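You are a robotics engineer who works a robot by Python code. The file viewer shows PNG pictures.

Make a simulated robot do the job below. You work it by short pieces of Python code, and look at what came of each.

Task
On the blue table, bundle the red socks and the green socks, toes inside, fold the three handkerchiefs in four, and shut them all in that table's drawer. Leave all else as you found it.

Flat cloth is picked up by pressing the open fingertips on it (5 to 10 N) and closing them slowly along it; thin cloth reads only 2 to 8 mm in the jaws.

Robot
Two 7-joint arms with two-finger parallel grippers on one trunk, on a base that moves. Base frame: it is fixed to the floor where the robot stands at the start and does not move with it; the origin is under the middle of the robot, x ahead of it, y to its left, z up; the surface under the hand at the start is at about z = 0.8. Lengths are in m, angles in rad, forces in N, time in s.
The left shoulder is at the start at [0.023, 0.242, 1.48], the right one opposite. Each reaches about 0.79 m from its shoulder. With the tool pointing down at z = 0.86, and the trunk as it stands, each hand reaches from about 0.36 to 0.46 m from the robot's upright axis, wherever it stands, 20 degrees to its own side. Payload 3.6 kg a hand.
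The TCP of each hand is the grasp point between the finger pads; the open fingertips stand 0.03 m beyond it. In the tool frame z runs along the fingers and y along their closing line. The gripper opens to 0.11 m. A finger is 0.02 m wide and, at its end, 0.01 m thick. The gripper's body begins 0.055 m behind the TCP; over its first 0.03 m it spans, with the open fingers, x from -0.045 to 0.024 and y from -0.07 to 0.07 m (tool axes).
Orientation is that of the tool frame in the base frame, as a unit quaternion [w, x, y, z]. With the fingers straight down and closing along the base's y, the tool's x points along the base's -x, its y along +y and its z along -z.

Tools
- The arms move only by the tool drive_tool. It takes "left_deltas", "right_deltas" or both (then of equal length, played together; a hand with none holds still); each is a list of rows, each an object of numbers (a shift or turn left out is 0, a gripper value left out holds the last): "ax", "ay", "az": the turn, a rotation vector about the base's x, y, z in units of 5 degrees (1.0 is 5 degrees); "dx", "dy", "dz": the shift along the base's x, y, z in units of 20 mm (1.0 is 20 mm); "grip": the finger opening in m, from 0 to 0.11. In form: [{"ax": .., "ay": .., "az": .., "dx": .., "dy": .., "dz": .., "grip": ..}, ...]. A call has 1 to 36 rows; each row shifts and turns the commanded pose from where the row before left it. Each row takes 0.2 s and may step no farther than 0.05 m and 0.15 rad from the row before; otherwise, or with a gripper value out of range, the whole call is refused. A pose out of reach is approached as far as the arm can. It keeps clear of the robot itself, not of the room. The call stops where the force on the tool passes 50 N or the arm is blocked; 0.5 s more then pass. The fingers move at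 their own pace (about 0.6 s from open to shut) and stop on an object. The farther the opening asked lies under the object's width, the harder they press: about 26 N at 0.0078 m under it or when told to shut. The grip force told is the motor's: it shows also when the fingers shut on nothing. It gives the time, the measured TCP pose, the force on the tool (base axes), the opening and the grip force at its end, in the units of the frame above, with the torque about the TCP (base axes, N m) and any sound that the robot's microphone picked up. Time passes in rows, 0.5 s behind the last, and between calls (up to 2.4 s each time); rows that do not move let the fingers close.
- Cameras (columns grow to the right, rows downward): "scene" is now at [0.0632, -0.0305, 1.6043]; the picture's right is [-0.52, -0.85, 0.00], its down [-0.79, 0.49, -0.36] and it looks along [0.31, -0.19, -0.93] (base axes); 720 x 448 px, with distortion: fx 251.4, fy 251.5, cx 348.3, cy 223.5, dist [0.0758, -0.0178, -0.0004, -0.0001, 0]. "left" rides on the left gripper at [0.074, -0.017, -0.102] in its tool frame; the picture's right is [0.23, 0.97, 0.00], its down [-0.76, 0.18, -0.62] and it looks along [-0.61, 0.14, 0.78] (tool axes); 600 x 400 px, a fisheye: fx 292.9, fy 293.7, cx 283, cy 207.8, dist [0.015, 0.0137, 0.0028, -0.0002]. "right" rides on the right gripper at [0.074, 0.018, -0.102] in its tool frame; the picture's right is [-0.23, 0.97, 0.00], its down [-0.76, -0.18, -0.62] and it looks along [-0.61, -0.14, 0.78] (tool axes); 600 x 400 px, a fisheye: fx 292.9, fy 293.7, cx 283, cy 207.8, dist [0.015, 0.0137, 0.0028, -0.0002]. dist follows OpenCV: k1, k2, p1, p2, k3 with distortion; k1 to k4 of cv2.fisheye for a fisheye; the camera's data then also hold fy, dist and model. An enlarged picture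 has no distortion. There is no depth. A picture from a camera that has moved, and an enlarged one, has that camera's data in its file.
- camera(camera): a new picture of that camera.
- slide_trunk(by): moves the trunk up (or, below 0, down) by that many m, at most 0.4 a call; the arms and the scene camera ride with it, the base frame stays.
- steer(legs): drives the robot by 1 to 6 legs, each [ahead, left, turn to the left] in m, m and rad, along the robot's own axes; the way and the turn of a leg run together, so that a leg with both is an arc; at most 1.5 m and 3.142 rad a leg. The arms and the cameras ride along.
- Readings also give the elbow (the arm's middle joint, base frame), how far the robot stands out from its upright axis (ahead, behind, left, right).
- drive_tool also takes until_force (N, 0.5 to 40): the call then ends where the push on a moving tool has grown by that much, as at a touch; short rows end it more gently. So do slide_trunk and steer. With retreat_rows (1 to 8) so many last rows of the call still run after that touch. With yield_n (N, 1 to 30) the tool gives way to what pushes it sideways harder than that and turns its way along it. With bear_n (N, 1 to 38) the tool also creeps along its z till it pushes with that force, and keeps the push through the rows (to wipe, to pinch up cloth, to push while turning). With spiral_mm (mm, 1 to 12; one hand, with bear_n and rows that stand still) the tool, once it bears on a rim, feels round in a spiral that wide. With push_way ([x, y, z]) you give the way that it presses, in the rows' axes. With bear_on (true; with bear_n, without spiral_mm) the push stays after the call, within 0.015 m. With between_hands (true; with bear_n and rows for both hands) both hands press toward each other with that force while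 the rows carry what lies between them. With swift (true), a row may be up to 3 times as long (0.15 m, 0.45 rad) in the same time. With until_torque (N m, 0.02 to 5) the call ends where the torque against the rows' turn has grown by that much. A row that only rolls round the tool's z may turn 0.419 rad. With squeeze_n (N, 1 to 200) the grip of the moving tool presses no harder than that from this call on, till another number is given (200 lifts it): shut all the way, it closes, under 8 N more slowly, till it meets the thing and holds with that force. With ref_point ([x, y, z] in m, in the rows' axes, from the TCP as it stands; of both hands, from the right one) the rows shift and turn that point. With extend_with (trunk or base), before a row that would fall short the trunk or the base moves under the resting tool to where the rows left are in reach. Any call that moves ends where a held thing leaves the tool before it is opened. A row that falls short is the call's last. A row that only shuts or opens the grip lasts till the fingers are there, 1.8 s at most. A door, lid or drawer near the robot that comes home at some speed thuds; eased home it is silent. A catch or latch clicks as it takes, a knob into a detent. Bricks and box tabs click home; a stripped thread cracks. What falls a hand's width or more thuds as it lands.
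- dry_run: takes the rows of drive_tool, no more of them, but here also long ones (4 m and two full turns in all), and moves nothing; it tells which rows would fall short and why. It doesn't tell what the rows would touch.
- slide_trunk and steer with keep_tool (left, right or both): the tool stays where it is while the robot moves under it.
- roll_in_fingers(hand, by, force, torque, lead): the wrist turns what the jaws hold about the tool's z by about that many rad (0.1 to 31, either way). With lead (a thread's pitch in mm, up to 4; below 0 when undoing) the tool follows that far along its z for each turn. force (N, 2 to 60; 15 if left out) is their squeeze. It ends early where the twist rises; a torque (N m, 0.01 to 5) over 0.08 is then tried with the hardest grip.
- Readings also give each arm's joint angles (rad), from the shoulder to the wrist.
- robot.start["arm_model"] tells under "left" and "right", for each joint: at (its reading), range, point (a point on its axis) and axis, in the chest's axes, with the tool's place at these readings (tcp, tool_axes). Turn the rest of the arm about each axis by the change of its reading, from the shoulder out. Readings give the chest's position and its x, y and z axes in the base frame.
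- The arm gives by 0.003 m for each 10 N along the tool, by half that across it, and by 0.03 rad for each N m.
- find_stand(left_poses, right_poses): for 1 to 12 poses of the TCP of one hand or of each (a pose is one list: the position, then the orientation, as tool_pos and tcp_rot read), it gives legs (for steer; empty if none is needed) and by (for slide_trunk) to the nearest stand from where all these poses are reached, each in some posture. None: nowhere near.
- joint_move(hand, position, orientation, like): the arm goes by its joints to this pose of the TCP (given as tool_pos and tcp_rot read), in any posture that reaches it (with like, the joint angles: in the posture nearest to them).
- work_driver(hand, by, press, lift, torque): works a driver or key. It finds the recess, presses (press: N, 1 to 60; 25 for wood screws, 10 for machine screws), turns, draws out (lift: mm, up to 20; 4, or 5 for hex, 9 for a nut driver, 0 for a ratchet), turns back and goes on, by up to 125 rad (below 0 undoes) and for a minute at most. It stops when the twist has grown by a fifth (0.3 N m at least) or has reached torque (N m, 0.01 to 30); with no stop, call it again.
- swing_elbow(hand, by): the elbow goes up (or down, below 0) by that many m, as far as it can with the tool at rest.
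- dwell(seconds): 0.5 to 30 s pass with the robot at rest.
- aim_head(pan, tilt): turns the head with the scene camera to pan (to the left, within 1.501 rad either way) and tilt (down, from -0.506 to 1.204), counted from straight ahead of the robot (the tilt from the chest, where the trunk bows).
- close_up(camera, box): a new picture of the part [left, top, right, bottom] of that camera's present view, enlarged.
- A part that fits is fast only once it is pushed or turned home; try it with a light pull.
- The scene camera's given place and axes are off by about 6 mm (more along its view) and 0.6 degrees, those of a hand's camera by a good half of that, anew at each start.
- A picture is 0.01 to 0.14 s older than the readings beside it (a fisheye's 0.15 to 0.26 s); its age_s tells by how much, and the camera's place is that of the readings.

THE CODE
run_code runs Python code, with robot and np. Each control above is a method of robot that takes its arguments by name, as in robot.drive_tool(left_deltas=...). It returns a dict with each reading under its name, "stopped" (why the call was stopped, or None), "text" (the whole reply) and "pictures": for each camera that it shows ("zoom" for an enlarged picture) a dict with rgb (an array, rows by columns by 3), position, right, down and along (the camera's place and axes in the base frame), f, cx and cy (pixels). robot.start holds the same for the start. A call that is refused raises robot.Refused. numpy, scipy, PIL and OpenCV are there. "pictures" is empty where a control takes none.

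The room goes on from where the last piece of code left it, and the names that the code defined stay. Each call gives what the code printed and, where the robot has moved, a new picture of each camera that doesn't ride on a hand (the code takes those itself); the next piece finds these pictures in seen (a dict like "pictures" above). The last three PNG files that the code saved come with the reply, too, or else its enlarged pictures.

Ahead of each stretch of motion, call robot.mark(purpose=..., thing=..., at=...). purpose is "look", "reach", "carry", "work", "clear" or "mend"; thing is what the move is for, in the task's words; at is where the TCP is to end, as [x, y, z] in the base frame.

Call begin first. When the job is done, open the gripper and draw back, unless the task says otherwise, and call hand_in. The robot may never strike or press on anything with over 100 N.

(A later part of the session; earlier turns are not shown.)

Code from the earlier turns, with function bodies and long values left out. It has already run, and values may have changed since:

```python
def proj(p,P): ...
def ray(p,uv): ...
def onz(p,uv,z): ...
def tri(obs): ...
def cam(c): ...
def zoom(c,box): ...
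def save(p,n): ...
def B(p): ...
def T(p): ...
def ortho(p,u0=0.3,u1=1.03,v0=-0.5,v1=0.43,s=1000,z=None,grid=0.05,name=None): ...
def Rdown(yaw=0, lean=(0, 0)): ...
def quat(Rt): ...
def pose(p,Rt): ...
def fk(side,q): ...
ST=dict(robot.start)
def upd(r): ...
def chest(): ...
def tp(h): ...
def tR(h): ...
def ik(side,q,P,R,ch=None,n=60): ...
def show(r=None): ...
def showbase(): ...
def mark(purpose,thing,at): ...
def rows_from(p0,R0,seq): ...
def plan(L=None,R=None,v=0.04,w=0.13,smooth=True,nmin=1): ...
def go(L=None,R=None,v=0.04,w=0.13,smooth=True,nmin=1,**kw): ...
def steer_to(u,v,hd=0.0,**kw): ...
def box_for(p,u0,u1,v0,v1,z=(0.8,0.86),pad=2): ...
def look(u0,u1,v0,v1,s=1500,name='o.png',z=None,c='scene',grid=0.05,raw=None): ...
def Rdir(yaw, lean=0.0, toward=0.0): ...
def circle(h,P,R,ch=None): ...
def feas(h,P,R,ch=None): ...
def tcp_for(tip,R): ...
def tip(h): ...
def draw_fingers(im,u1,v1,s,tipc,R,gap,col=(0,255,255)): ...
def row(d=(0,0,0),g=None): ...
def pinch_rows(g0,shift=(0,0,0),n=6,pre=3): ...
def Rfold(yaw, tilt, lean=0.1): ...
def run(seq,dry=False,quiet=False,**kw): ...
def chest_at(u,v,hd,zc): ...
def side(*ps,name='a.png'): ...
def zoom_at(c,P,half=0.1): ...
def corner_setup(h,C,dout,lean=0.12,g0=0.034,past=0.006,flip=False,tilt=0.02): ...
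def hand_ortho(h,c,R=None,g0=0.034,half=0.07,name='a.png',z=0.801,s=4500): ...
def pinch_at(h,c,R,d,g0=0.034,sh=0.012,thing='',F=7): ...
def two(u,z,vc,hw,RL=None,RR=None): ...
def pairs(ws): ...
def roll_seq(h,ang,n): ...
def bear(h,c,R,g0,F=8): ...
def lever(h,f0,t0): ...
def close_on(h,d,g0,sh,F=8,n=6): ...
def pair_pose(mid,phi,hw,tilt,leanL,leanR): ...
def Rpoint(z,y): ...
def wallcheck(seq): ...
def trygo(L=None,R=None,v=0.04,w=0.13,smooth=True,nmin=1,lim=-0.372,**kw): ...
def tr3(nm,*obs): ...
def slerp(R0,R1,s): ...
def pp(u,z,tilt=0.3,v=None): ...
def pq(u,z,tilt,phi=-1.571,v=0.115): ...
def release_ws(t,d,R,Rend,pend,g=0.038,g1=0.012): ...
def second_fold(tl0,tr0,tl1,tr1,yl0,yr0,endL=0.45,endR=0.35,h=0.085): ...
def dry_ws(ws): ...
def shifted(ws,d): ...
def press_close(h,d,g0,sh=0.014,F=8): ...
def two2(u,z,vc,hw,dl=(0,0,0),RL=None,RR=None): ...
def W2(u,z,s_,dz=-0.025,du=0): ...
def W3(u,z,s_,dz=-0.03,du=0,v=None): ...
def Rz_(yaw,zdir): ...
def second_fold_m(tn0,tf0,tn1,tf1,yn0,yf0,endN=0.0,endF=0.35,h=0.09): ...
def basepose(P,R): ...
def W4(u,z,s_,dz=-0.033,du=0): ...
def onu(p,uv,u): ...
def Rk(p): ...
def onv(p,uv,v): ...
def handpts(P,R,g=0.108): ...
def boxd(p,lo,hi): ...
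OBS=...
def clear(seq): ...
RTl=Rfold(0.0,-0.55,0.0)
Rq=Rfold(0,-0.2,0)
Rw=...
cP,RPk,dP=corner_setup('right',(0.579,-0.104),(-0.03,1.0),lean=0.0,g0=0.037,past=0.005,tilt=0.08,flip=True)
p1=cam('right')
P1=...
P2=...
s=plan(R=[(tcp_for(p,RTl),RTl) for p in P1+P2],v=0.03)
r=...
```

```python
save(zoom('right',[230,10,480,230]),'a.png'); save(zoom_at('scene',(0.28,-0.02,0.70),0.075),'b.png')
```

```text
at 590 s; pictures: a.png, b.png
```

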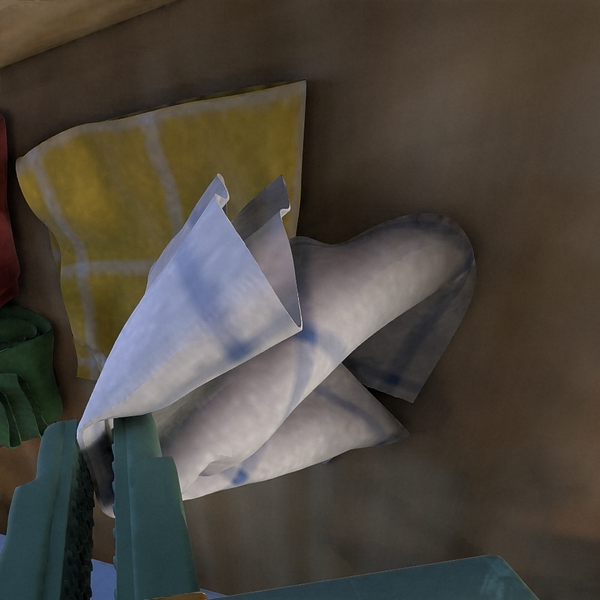

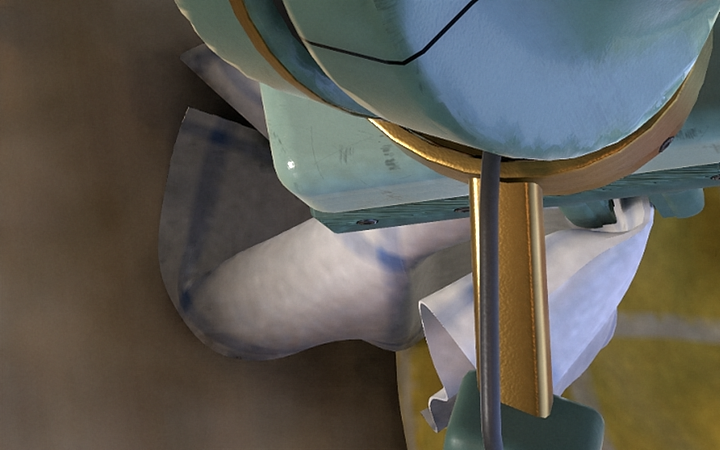

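```python
Ra=Rfold(0,-0.5,0); Rb=Rfold(0,-0.2,0.05); Rc=Rfold(0,0,0.15)
Rw=[(tcp_for([0.275,0.0,0.87],Ra),Ra),(tcp_for([0.30,0.04,0.96],Ra),Ra),(tcp_for([0.40,0.05,0.97],Rb),Rb),(tcp_for([0.52,0.05,0.90],Rc),Rc),(tcp_for([0.615,0.05,0.845],Rc),Rc)]
s=plan(R=Rw,v=[0.03,0.03,0.03,0.03,0.025]); print(wallcheck(s),clear(s['right'])); r=run(s,dry=True)
if 'every row' in r['text']:
    mark('mend','white handkerchief',Rw[-1][0]); run(s)
    zz=look(0.33,0.70,-0.17,0.27,s=2100,name='b.png',z=0.803); side(cam('left'),cam('right'),name='a.png'); save(zoom_at('scene',(0.27,-0.14,0.66),0.13),'c.png')
```

```text
-0.21897188368641599 {}
dry 22 every row is in reach
left p [0.3663 0.3874 0.8999] z [ 0.3   0.   -0.95] y [0.19 0.98 0.06] F [ 0.6 -0.1  0. ] gap 0.0361 gf 0.0 elb [0.252 0.671 1.074] q [ 1.34  0.93 -1.43  2.43  1.6  -1.95  1.89]
right p [0.6106 0.0497 0.8743] z [ 0.15 -0.   -0.99] y [ 0.01  1.   -0.  ] F [-0.5  0.4  0.7] gap 0.0092 gf 22.5 elb [ 0.354 -0.128  1.083] q [ 1.5   0.36 -1.42  1.13  1.75 -1.7   1.3 ]
at 595 s; pictures: scene, b.png, a.png, c.png
```

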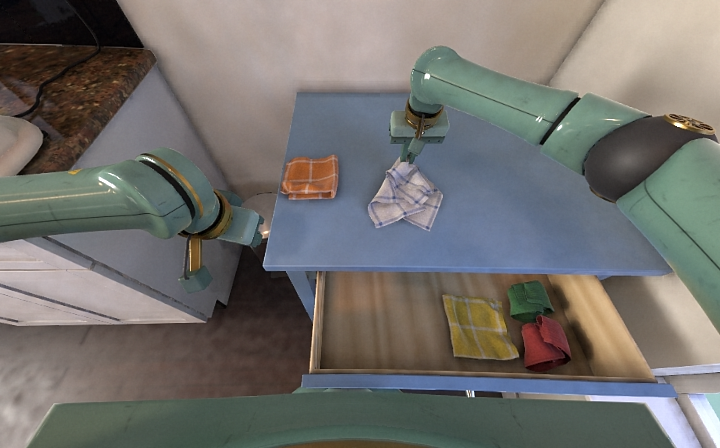

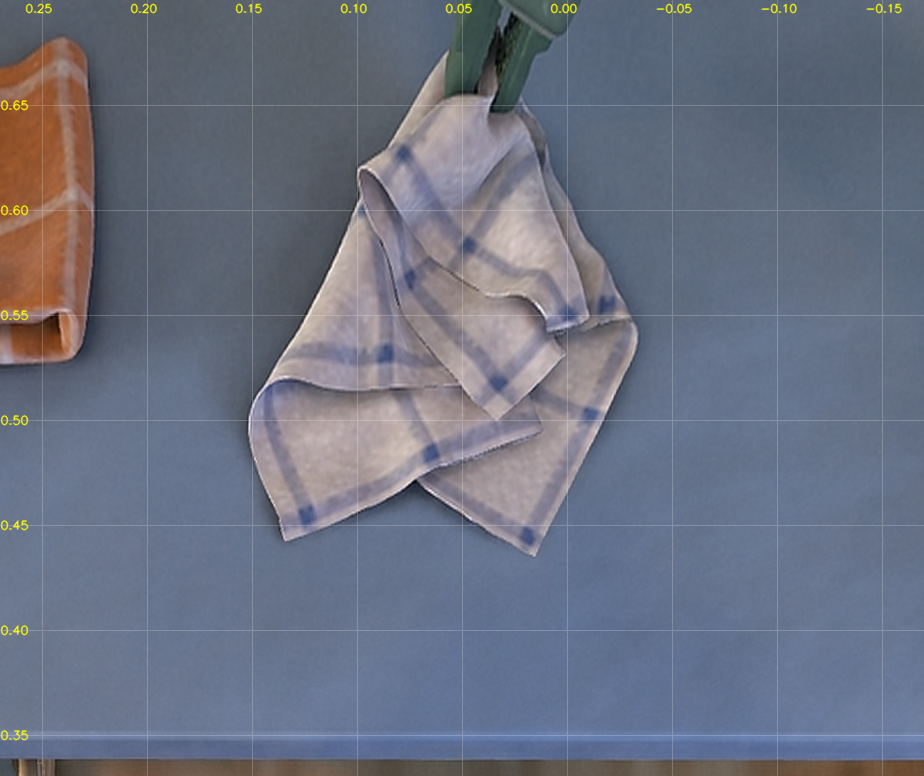

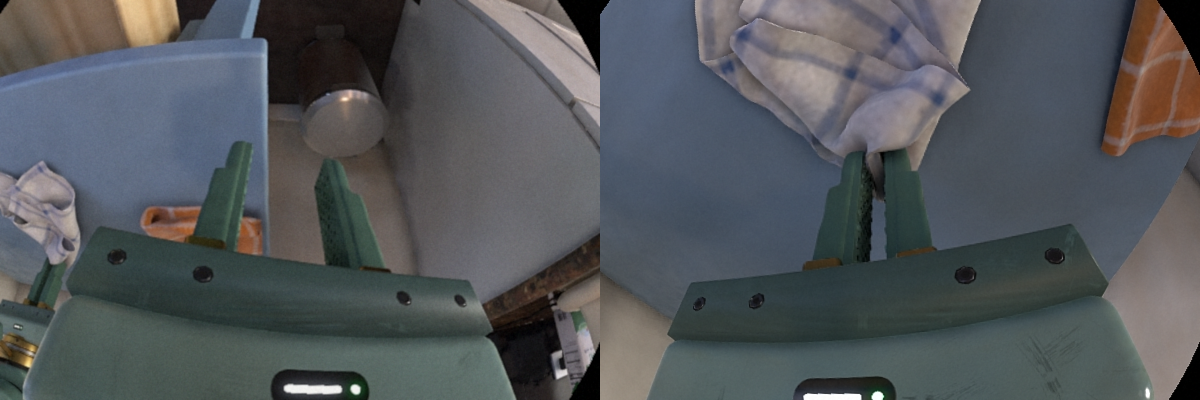

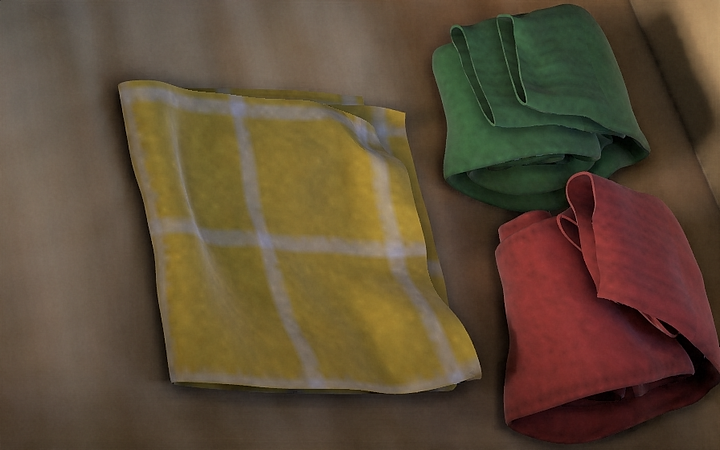

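```python
cA,RA,dA=corner_setup('left',(0.441,0.130),(-0.91,0.42),lean=0.0,g0=0.036,past=0.005,tilt=0.04,flip=True)
cB,RB,dB=corner_setup('right',(0.433,0.010),(-0.96,-0.28),lean=0.0,g0=0.036,past=0.005,tilt=0.04,flip=True)
print(np.arctan2(-RA[0,1],RA[1,1]),np.arctan2(-RB[0,1],RB[1,1]))
pl,Rl=tp('left'),tR('left'); t=np.array([0.618,0.05,0.822])
Rw=[(tcp_for(t,Rc),Rc),(tcp_for(t,Rc),Rc,0.036),(tcp_for(t+[0.004,0,0.004],Rc),Rc),(tcp_for(t+[0.0,-0.005,0.06],Rc),Rc),(np.array([0.54,-0.05,0.93]),Rdown(0.9)),(np.array([0.46,-0.08,0.91]),RB),(np.array([0.455,-0.08,0.905]),RB)]
Lw=[(pl+[0.01,-0.01,0.005],Rdir(-0.4,0.25,0)),(pl+[0.015,-0.02,0.005],Rdir(-0.5,0.22,0)),(pl+[0.02,-0.03,0.005],Rdir(-0.6,0.2,0)),(pl+[0.035,-0.06,0.005],Rdir(-0.9,0.15,0)),(np.array([0.43,0.23,0.90]),Rdown(-1.6)),(tcp_for(cA+[0,0.015,0.05],RA),RA),(tcp_for(cA+[0,0,0.028],RA),RA)]
s=plan(Lw,Rw,v=[0.015,0.02,0.02,0.03,0.04,0.035,0.02],w=0.14); print(wallcheck(s)); r=run(s,dry=True)
if 'every row' in r['text']:
    mark('mend','white handkerchief corner',tcp_for(cA,RA)); run(s)
    side(hand_ortho('left',cA,RA,0.036,name=None),cam('right'),name='a.png')
```

```text
-2.0032041023654346 1.8545904360032246
-0.2923426292419721
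dry 23 every row is in reach
left p [0.4523 0.1238 0.8591] z [ 0.03 -0.01 -1.  ] y [ 0.91 -0.42  0.03] F [ 0.2  0.2 -0.4] gap 0.0361 gf 0.1 elb [0.341 0.395 1.024] q [ 1.3  -0.05 -1.32  1.34  1.74 -2.08 -0.01]
right p [ 0.4548 -0.0792  0.9053] z [ 0.03  0.02 -1.  ] y [-0.96 -0.29 -0.04] F [-0.3  0.2  0.6] gap 0.0361 gf 0.1 elb [ 0.243 -0.286  1.075] q [ 1.28  0.97 -1.17  1.91  1.98 -2.   -0.31]
at 600 s; pictures: scene, a.png
```

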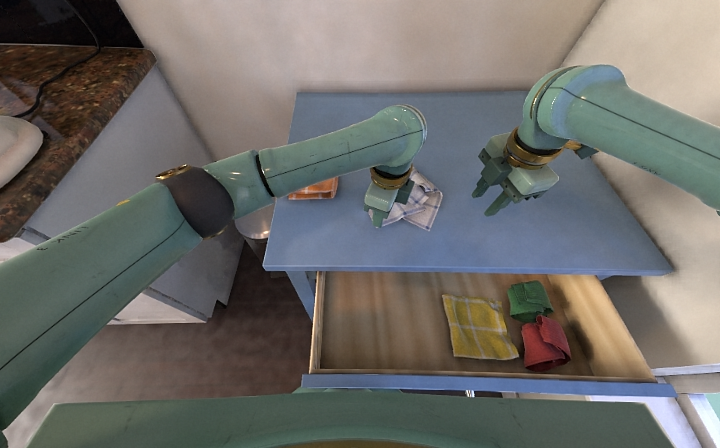

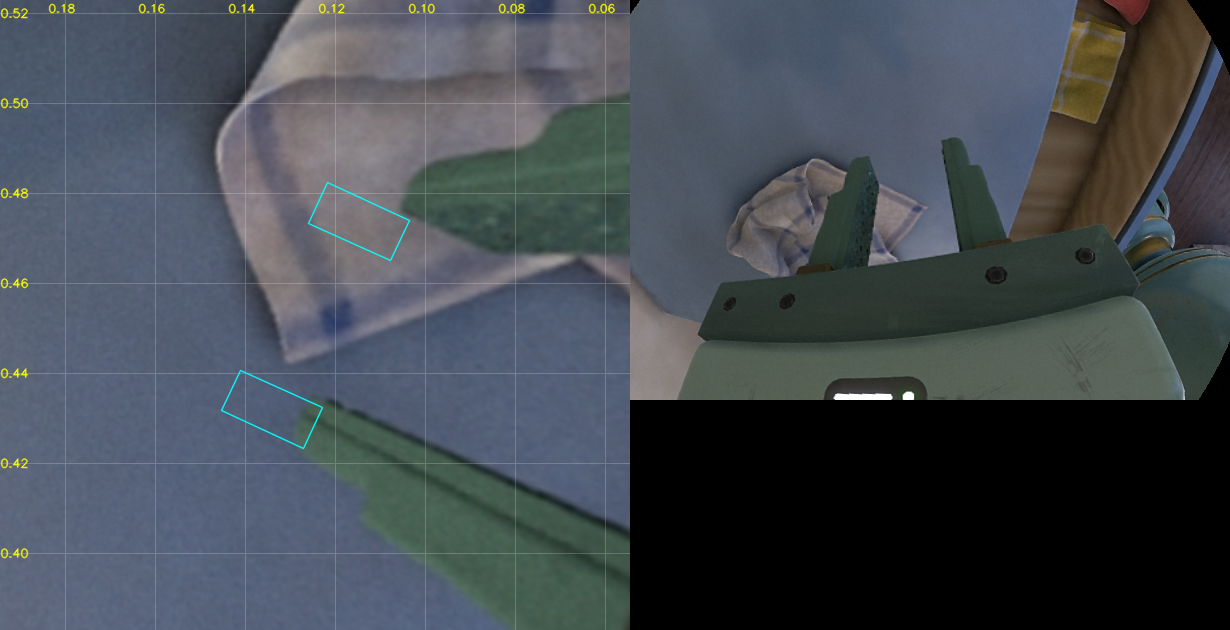

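```python
cA,RA,dA=corner_setup('left',(0.4425,0.131),(-0.91,0.42),lean=0.0,g0=0.035,past=0.005,tilt=0.04,flip=True)
mark('mend','white handkerchief corner',tcp_for(cA,RA))
go(L=[(tcp_for(cA-RA[:,2]*0.007,RA),RA)],v=0.012,quiet=True)
press_close('left',dA,0.035,sh=0.014)
zl=zoom('left',[190,70,380,260])
if ST['left_finger_gap']<0.006:
    RA2=Rz_(-2.25,(0.1,-0.2,-0.97)); tA=tip('left')
    r=trygo(L=[(tcp_for(tA+[-0.003,0.01,0.015],RA),RA),(tcp_for(tA+[-0.02,0.06,0.025],RA2),RA2)],R=[(tp('right'),RB),(tcp_for(cB+[0,-0.005,0.035],RB),RB)],v=0.02)
    side(zl,hand_ortho('right',cB,RB,0.036,name=None),name='a.png')
else: save(zl,'a.png')
```

```text
tip [0.4539 0.1261 0.7985] f [ 1.3  1.4 -8.4] t [ 0.252 -0.037  0.029] lever y -0.035 x -0.009 ytilt 0.042
left gap 0.0021 gf 5.1 tip [0.4654 0.1195 0.7986] None
dry 6 every row is in reach
left p [0.443  0.1867 0.8498] z [ 0.1  -0.2  -0.97] y [ 0.77 -0.61  0.21] F [ 0.4  0.1 -0.5] gap 0.0021 gf 4.7 elb [0.318 0.491 0.988] q [ 1.15  0.26 -1.23  1.71  1.58 -1.9  -0.36]
right p [0.4448 0.0086 0.8658] z [ 0.04  0.01 -1.  ] y [-0.96 -0.28 -0.04] F [-0.3 -0.3  0.3] gap 0.0361 gf 0.1 elb [ 0.283 -0.237  1.045] q [ 1.26  0.75 -1.27  1.92  1.85 -1.98 -0.1 ]
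at 606 s; pictures: scene, a.png
```

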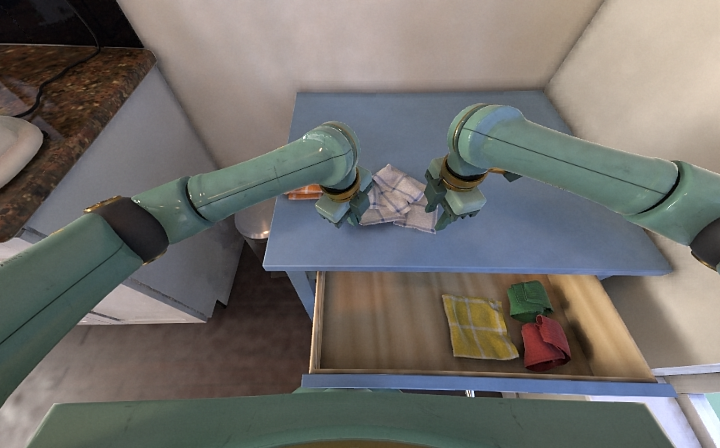

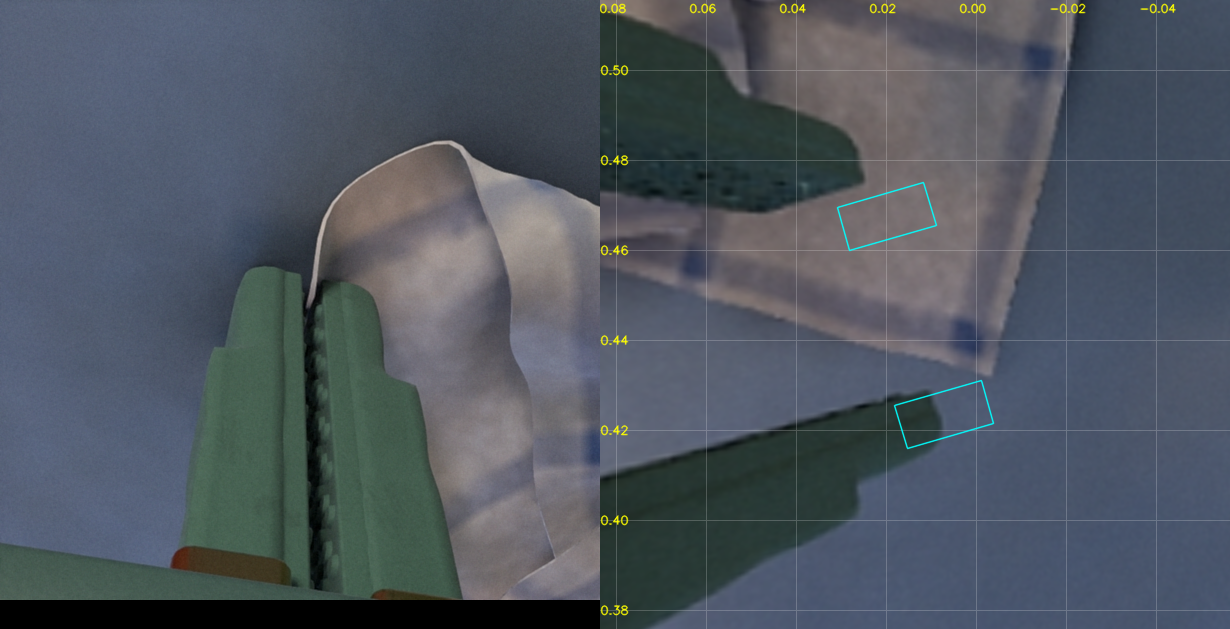

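```python
cB,RB,dB=corner_setup('right',(0.432,-0.0035),(-0.86,-0.51),lean=0.0,g0=0.035,past=0.005,tilt=0.04,flip=True)
mark('mend','white handkerchief corner',tcp_for(cB,RB))
go(R=[(tcp_for(cB+[0,0,0.018],RB),RB,0.035),(tcp_for(cB-RB[:,2]*0.007,RB),RB)],v=0.014,quiet=True)
press_close('right',dB,0.035,sh=0.014)
zr=zoom('right',[190,70,380,260]); save(zr,'c.png')
if ST['right_finger_gap']<0.006:
    RLw=Rz_(-2.39,(0.05,-0.15,-0.98)); RRw=Rz_(2.39,(0.05,0.1,-0.98))
    tl,tr=tip('left'),tip('right'); Rl,Rr=tR('left'),tR('right'); vc=0.075
    tl1=np.array([0.49,vc+0.115,1.10]); tr1=np.array([0.49,vc-0.115,1.10]); ws=[]
    for s_,zf in ((0.05,0.12),(0.35,0.4),(0.7,0.72),(1,1)):
        a=tl+(tl1-tl)*s_; b=tr+(tr1-tr)*s_; a[2]=b[2]=0.8+0.30*zf
        RL_=slerp(Rl,RLw,s_); RR_=slerp(Rr,RRw,s_); ws.append(((tcp_for(a,RL_),RL_),(tcp_for(b,RR_),RR_)))
    mark('mend','white handkerchief',ws[-1][0][0])
    r=trygo(**pairs(ws),v=[0.015,0.028,0.03,0.03])
    side(cam('left'),cam('right'),name='a.png'); pz=zoom_at('scene',(0.49,vc,0.96),0.15); save(pz,'b.png')
```

```text
tip [0.4426 0.003  0.8005] f [ 1.3 -0.7 -8.9] t [-0.209 -0.022 -0.01 ] lever y 0.026 x -0.007 ytilt -0.035
right gap 0.0018 gf 4.1 tip [0.4544 0.0096 0.8006] None
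dry 14 every row is in reach
left p [0.489  0.1953 1.1288] z [ 0.05 -0.15 -0.99] y [ 0.68 -0.72  0.14] F [ 0.7  0.1 -0.2] gap 0.0021 gf 4.0 elb [0.366 0.463 1.2  ] q [ 1.86  0.16 -1.19  1.38  2.46 -2.31 -0.3 ]
right p [ 0.4889 -0.0429  1.1264] z [ 0.05  0.1  -0.99] y [-0.69 -0.72 -0.11] F [-0.1  0.2  0.3] gap 0.0018 gf 4.0 elb [ 0.294 -0.25   1.196] q [ 1.89  0.8  -1.25  1.65  2.65 -2.39 -0.57]
at 615 s; pictures: scene, c.png, a.png, b.png
```

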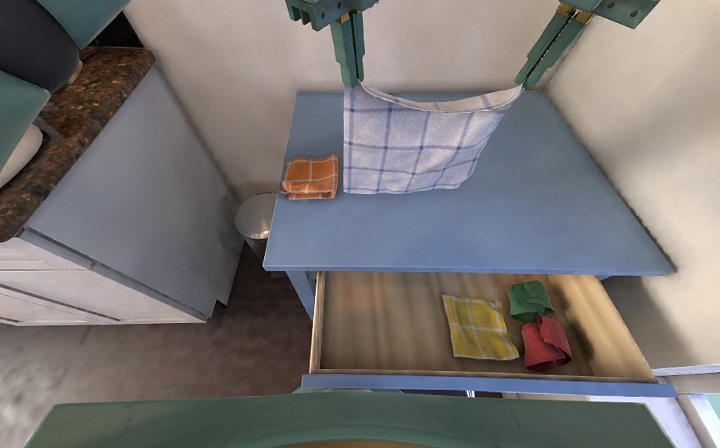

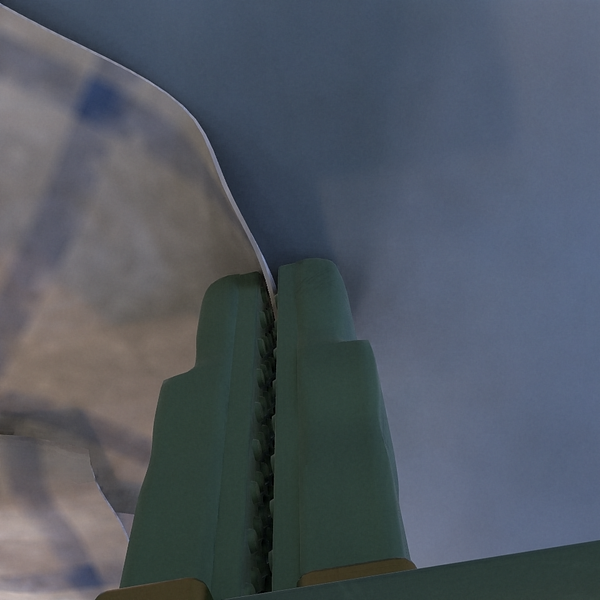

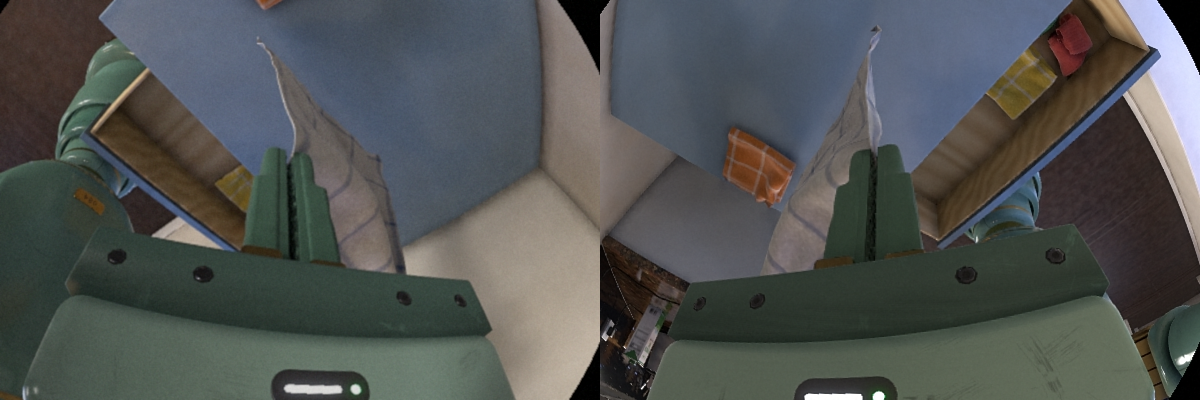

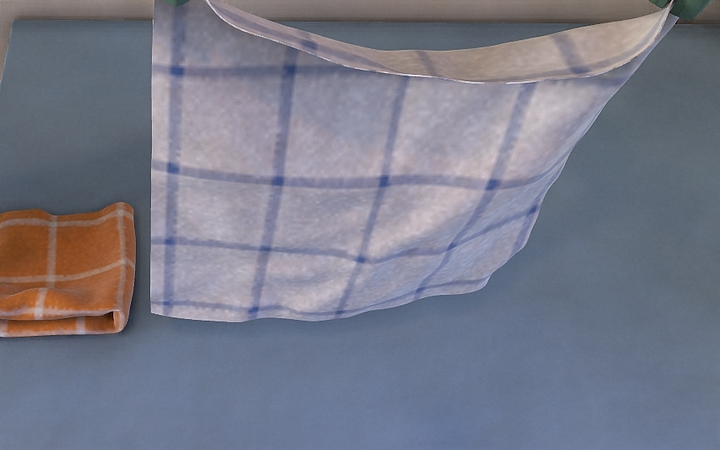

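```python
pL=cam('left'); pR=cam('right')
X1=tr3('BL',(pz,(151,315)),(pL,(258,39))); X2=tr3('BR',(pz,(487,288)),(pR,(278,27)))
print(np.linalg.norm(X1-X2),tip('left'),tip('right'))
side(zoom_at('scene',tip('left')+[0,-0.02,-0.03],0.05),zoom_at('scene',tip('right')+[0,0.02,-0.03],0.05),name='a.png')
```

```text
BL [0.4992 0.2063 0.8617] [[3.5, -1.0], [-1.7, -1.4]]
BR [ 0.5372 -0.0517  0.8463] [[3.0, 2.1], [-2.2, 0.7]]
0.26125981667960524 [0.4905 0.1909 1.0992] [ 0.4903 -0.0398  1.0966]
at 616 s; pictures: a.png
```

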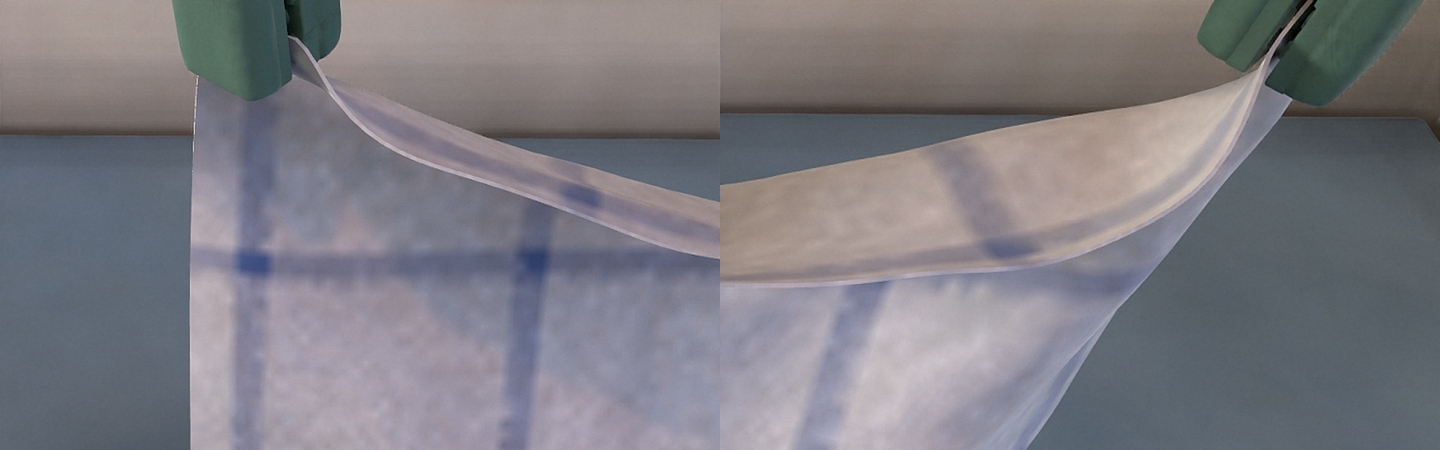

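```python
vc=0.066; hw=0.120
def W5(u,z,dz=-0.012,du=0): return (tcp_for([u+du,vc+hw,z+dz],RLw),RLw),(tcp_for([u,vc-hw,z],RRw),RRw)
ws=[W5(0.512,1.09),W5(0.505,1.06),W5(0.46,1.025),W5(0.40,0.975,-0.012,0.003),W5(0.342,0.925,-0.011,0.006)]
mark('work','white handkerchief',ws[-1][0][0])
r=trygo(**pairs(ws),v=[0.01,0.014,0.022,0.025,0.02])
if r:
    print(tip('left'),tip('right'))
    side(cam('left'),cam('right'),name='a.png'); zz=look(0.30,0.62,-0.15,0.27,s=2200,name='b.png',z=0.801)
```

```text
dry 18 every row is in reach
left p [0.347  0.1901 0.9442] z [ 0.05 -0.16 -0.99] y [ 0.68 -0.72  0.15] F [ 0.4 -0.1 -0.1] gap 0.0021 gf 4.4 elb [0.352 0.5   1.064] q [ 1.43  0.29 -1.35  2.08  2.   -2.07  0.02]
right p [ 0.3393 -0.0571  0.9551] z [ 0.05  0.1  -0.99] y [-0.68 -0.73 -0.11] F [-0.3  0.3  0.6] gap 0.0018 gf 3.7 elb [ 0.189 -0.327  1.104] q [ 1.28  1.2  -1.09  2.41  2.12 -1.96 -0.59]
[0.3484 0.1855 0.9146] [ 0.3409 -0.0541  0.9253]
at 621 s; pictures: scene, a.png, b.png
```

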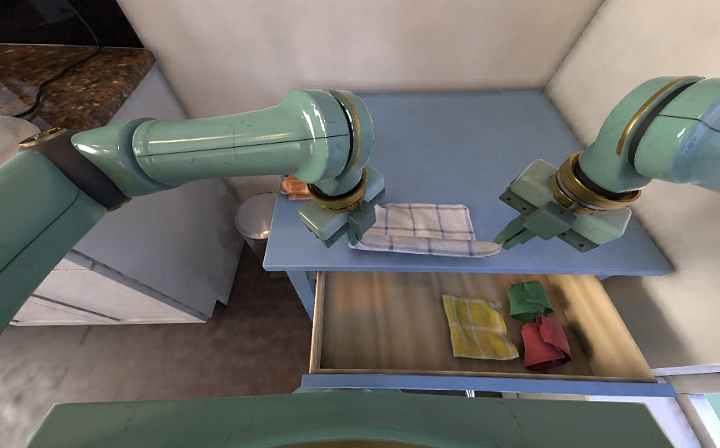

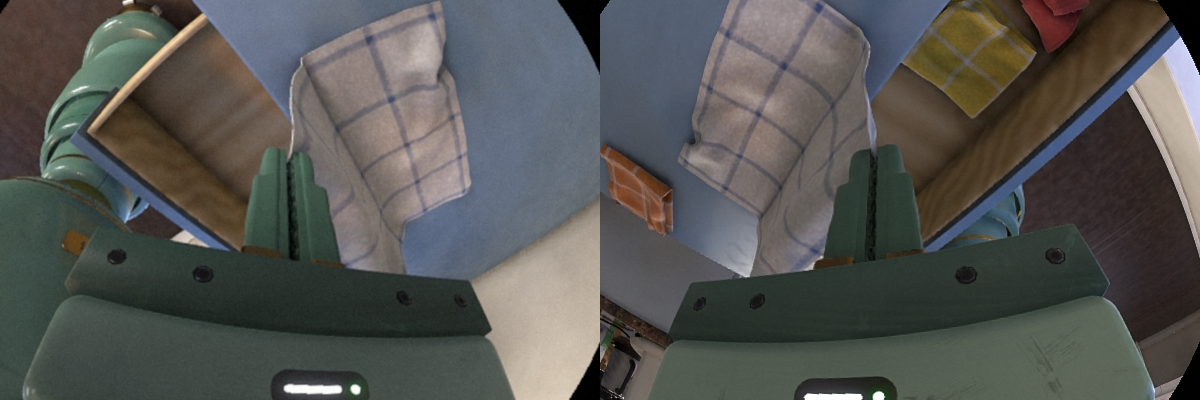

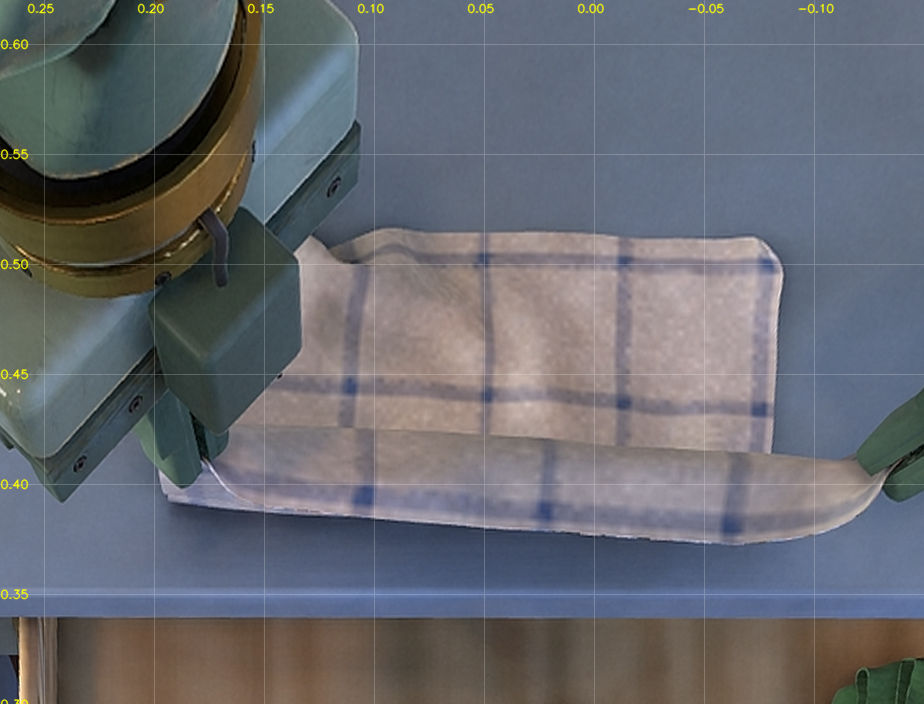

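```python
side(hand_ortho('left',(0.48,0.14),name=None,half=0.06,s=5000),hand_ortho('right',(0.48,-0.05),name=None,half=0.06,s=5000),name='a.png')
```

```text
at 621 s; pictures: a.png
```

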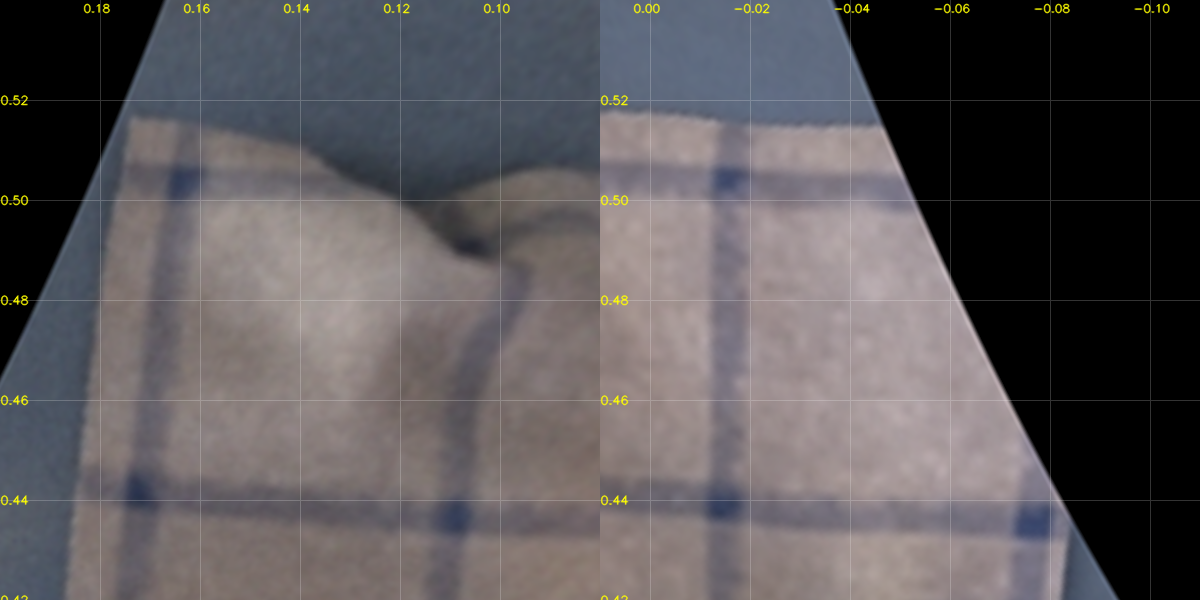

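```python
RLe=Rz_(-1.05,(-0.35,-0.2,-0.92)); RRe=Rz_(1.05,(-0.35,0.15,-0.92))
Rl,Rr=tR('left'),tR('right')
pts=[((0.388,0.180,0.897),(0.383,-0.060,0.905),0.22),((0.44,0.173,0.866),(0.44,-0.068,0.872),0.57),((0.483,0.168,0.833),(0.487,-0.073,0.835),0.87),((0.500,0.165,0.813),(0.505,-0.075,0.812),1.0)]
ws=[]
for a,b,s_ in pts:
    RL_=slerp(Rl,RLe,s_); RR_=slerp(Rr,RRe,s_); ws.append(((tcp_for(a,RL_),RL_),(tcp_for(b,RR_),RR_)))
mark('work','white handkerchief',ws[-1][0][0])
r=trygo(**pairs(ws),v=[0.022,0.024,0.02,0.012],w=0.14)
if r:
    print(tip('left'),tip('right'))
    side(cam('left'),cam('right'),name='a.png'); zz=look(0.33,0.60,-0.15,0.25,s=2300,name='b.png',z=0.803)
```

```text
dry 14 every row is in reach
left p [0.5106 0.1705 0.8397] z [-0.35 -0.2  -0.92] y [ 0.79  0.46 -0.4 ] F [ 0.4 -0.   0. ] gap 0.0021 gf 4.8 elb [0.351 0.385 1.058] q [ 1.41 -0.08 -1.36  0.69  2.2  -1.93  0.31]
right p [ 0.5163 -0.0794  0.8395] z [-0.36  0.15 -0.92] y [-0.8   0.46  0.39] F [-0.6  0.1  0.4] gap 0.0018 gf 3.9 elb [ 0.316 -0.204  1.068] q [ 1.4   0.63 -1.4   1.07  2.34 -2.06  0.08]
[0.5    0.1646 0.8122] [ 0.5056 -0.0748  0.8119]
at 624 s; pictures: scene, a.png, b.png
```

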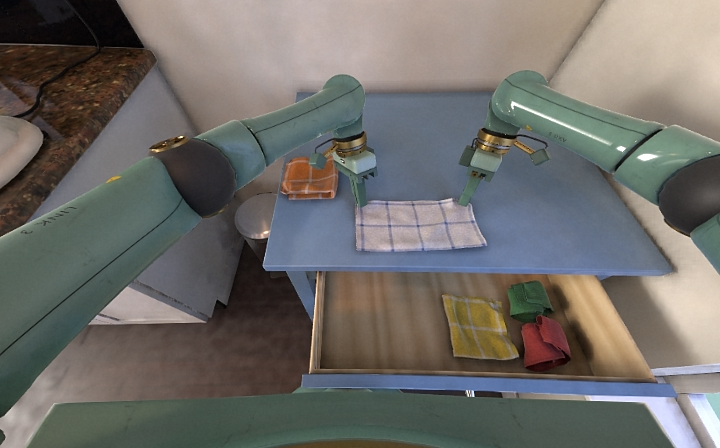

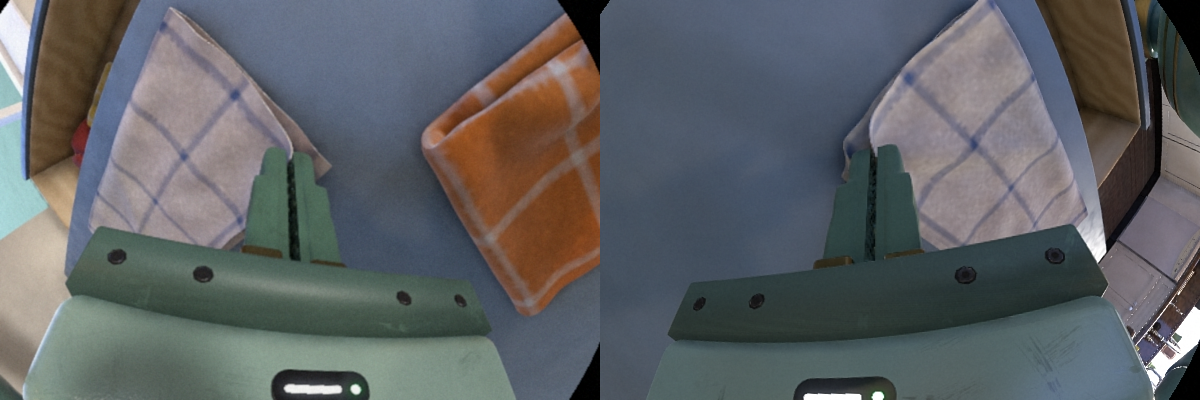

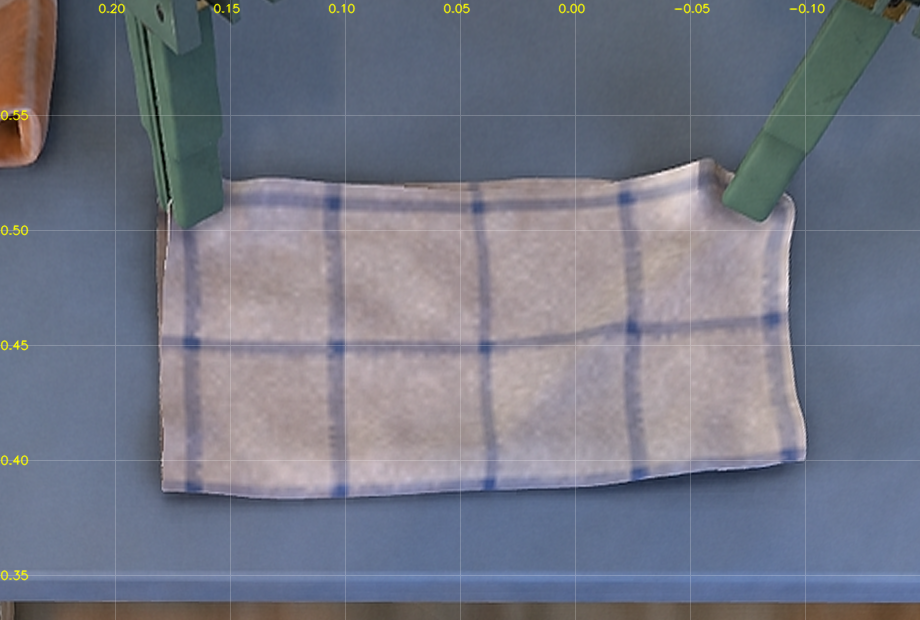

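```python
tl=tip('left'); tr=tip('right')
Lw=release_ws(tl,np.array([0.85,0.5,0]),RLe,Rdown(-0.3),np.array([0.50,0.21,0.915]),g=0.04); Lw.append((np.array([0.40,0.20,0.90]),Rfold(0.45,-0.04,0)))
Rw=release_ws(tr,np.array([0.85,-0.5,0]),RRe,Rdown(1.2),np.array([0.55,-0.08,0.92]),g=0.04); Rw.append((np.array([0.56,0.0,0.95]),Rdown(1.6)))
s=plan(Lw,Rw,v=[0.02,0.02,0.012,0.02,0.035,0.035],w=0.14); print(wallcheck(s)); r=run(s,dry=True)
if 'every row' in r['text'] and wallcheck(s)>-0.372:
    mark('clear','white handkerchief',Lw[-1][0]); run(s)
    zz=look(0.33,0.60,-0.15,0.25,s=2300,name='b.png',z=0.803); side(cam('left'),cam('right'),name='a.png')
cN,RN,dN=corner_setup('left',(0.384,0.177),(-0.71,0.70),lean=0.0,g0=0.04,past=0.006,tilt=0.04)
cF,RF,dF=corner_setup('right',(0.516,0.174),(0.71,0.70),lean=0.0,g0=0.04,past=0.005,tilt=0.04)
yl0=np.arctan2(-RN[0,1],RN[1,1]); yr0=np.arctan2(-RF[0,1],RF[1,1])
wsf=second_fold(cN-dN*0.015,cF-dF*0.015,np.array([0.415,-0.072,0.817]),np.array([0.50,-0.068,0.817]),yl0,yr0,endL=0,h=0.09)
for bv in (0.07,0.085,0.10):
    ch=chest_at(-0.025,bv,0,1.157); print(bv,feas('right',tcp_for(cF,RF),RF,ch)); print('   ',feas('left',*wsf[-1][0],ch)); print('   ',feas('right',*wsf[-1][1],ch))
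```

```text
-0.23516624686700321
dry 20 every row is in reach
left p [0.3998 0.2011 0.9001] z [ 0.02 -0.04 -1.  ] y [-0.44  0.9  -0.04] F [ 0.4 -0.1 -0.4] gap 0.04 gf 0.0 elb [0.367 0.491 1.145] q [ 1.74  0.26 -1.76  1.83  1.97 -1.61  2.51]
right p [0.5601 0.     0.9501] z [ 0.  0. -1.] y [-1.   -0.02 -0.  ] F [-0.4  0.1  0.5] gap 0.0398 gf 0.1 elb [ 0.337 -0.185  1.114] q [ 1.58  0.55 -1.34  1.37  2.1  -2.07 -0.09]
0.07 r d=0.589 worst=-0.046 err=0.000 elb=[ 0.32 -0.04  1.06] q=[ 1.38 -0.33 -1.37  0.62  1.71 -1.83 -0.84]
    l d=0.479 worst=-0.001 err=0.000 elb=[0.34 0.19 1.1 ] q=[ 1.59 -0.3  -1.96  1.5   1.39 -1.71  1.74]
    r d=0.500 worst=-0.321 err=0.000 elb=[ 0.29 -0.3   1.  ] q=[ 1.09  0.48 -0.93  1.38  1.96 -2.   -2.56]
0.085 r d=0.581 worst=-0.054 err=0.000 elb=[ 0.33 -0.05  1.05] q=[ 1.37 -0.25 -1.38  0.74  1.73 -1.86 -0.79]
    l d=0.491 worst=0.014 err=0.000 elb=[0.33 0.2  1.1 ] q=[ 1.58 -0.34 -1.96  1.43  1.4  -1.7   1.71]
    r d=0.499 worst=-0.315 err=0.000 elb=[ 0.29 -0.29  1.  ] q=[ 1.08  0.51 -0.92  1.39  1.98 -2.01 -2.58]
0.1 r d=0.572 worst=-0.059 err=0.000 elb=[ 0.33 -0.06  1.05] q=[ 1.36 -0.18 -1.38  0.83  1.74 -1.88 -0.75]
    l d=0.503 worst=0.029 err=0.000 elb=[0.32 0.2  1.1 ] q=[ 1.57 -0.39 -1.96  1.36  1.41 -1.69  1.68]
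    r d=0.499 worst=-0.308 err=0.000 elb=[ 0.28 -0.28  1.  ] q=[ 1.08  0.54 -0.91  1.39  1.99 -2.01 -2.6 ]
at 629 s; pictures: scene, b.png, a.png
```

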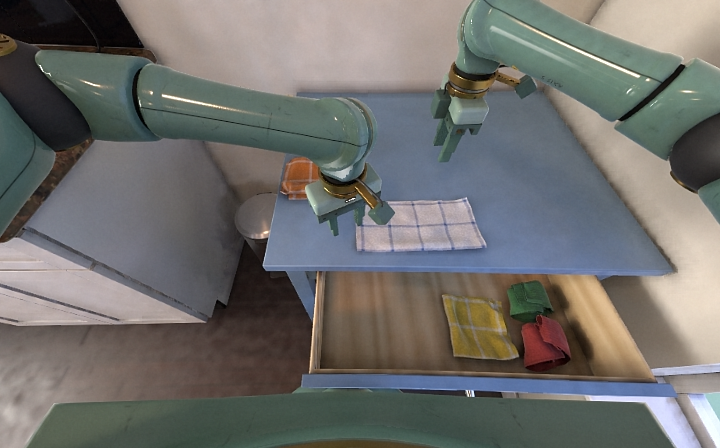

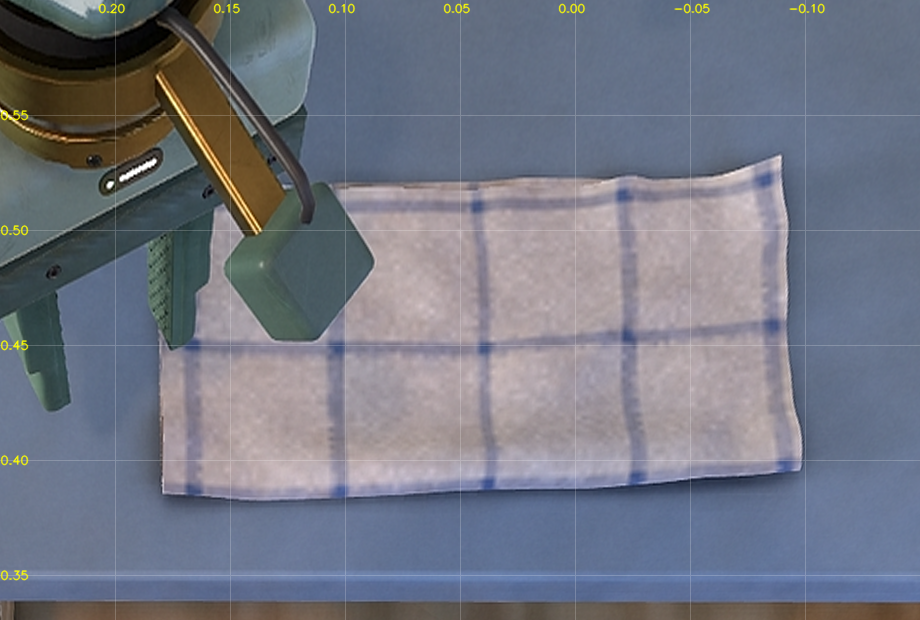

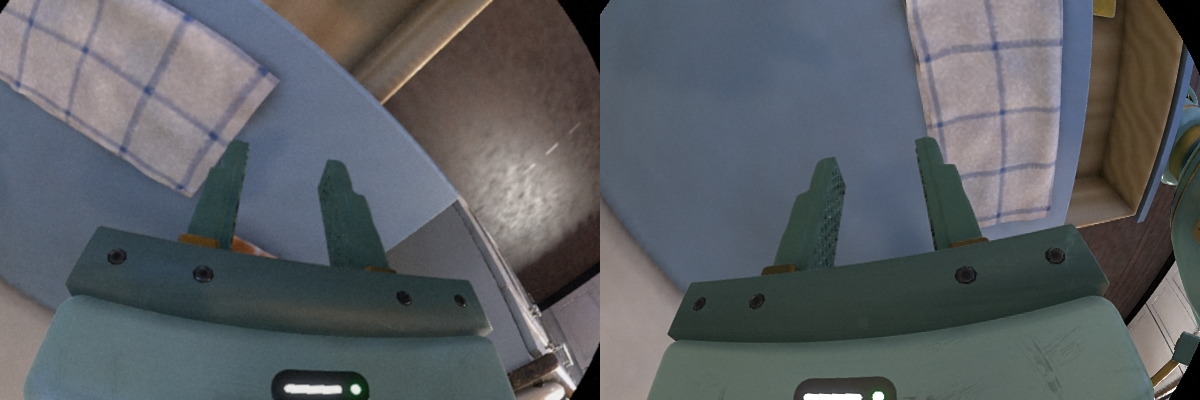

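```python
mark('reach','white handkerchief corner',tcp_for(cN,RN))
r=steer_to(-0.025,0.088,0.0,keep_tool='both'); print(r['text'][:200] if r.get('stopped') else '')
r=trygo(L=[(tcp_for(cN+[0,0,0.028],RN),RN)],R=[(np.array([0.555,0.01,0.945]),Rdown(1.85))],v=0.02,w=0.14)
hand_ortho('left',cN,RN,0.04,z=0.803)
```

```text
left p [0.4006 0.202  0.9003] z [ 0.02 -0.04 -1.  ] y [-0.44  0.9  -0.04] F [ 0.3 -0.2 -0.3] gap 0.04 gf 0.0 elb [0.332 0.487 1.144] q [ 1.74  0.62 -1.77  2.05  1.93 -1.62  2.38]
right p [0.5598 0.0008 0.9505] z [ 0.  0. -1.] y [-1.   -0.02 -0.  ] F [-0.2 -0.1  0.8] gap 0.0398 gf 0.1 elb [ 0.363 -0.211  1.118] q [ 1.62  0.27 -1.39  1.22  2.09 -2.05  0.02]
base [-0.0255  0.0894] hd -0.001 out [0.64, 0.32, 0.47, 0.37] chest [0.0398 0.0875 1.1562] bow [ 0.9842 -0.0064 -0.1766] [-0.27, 0.494] [0.002, 0.998]

dry 3 every row is in reach
left p [0.3934 0.1681 0.859 ] z [ 0.03 -0.02 -1.  ] y [-0.71  0.7  -0.04] F [ 0.2 -0.2 -0.2] gap 0.04 gf 0.1 elb [0.349 0.45  1.126] q [ 1.68  0.49 -1.84  1.99  1.81 -1.54  2.79]
right p [0.5545 0.0104 0.9448] z [-0. -0. -1.] y [-0.96 -0.28  0.  ] F [-0.1  0.3  0.5] gap 0.0398 gf 0.1 elb [ 0.364 -0.206  1.109] q [ 1.59  0.25 -1.35  1.23  2.07 -2.08 -0.2 ]
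at 634 s; pictures: scene, a.png
```

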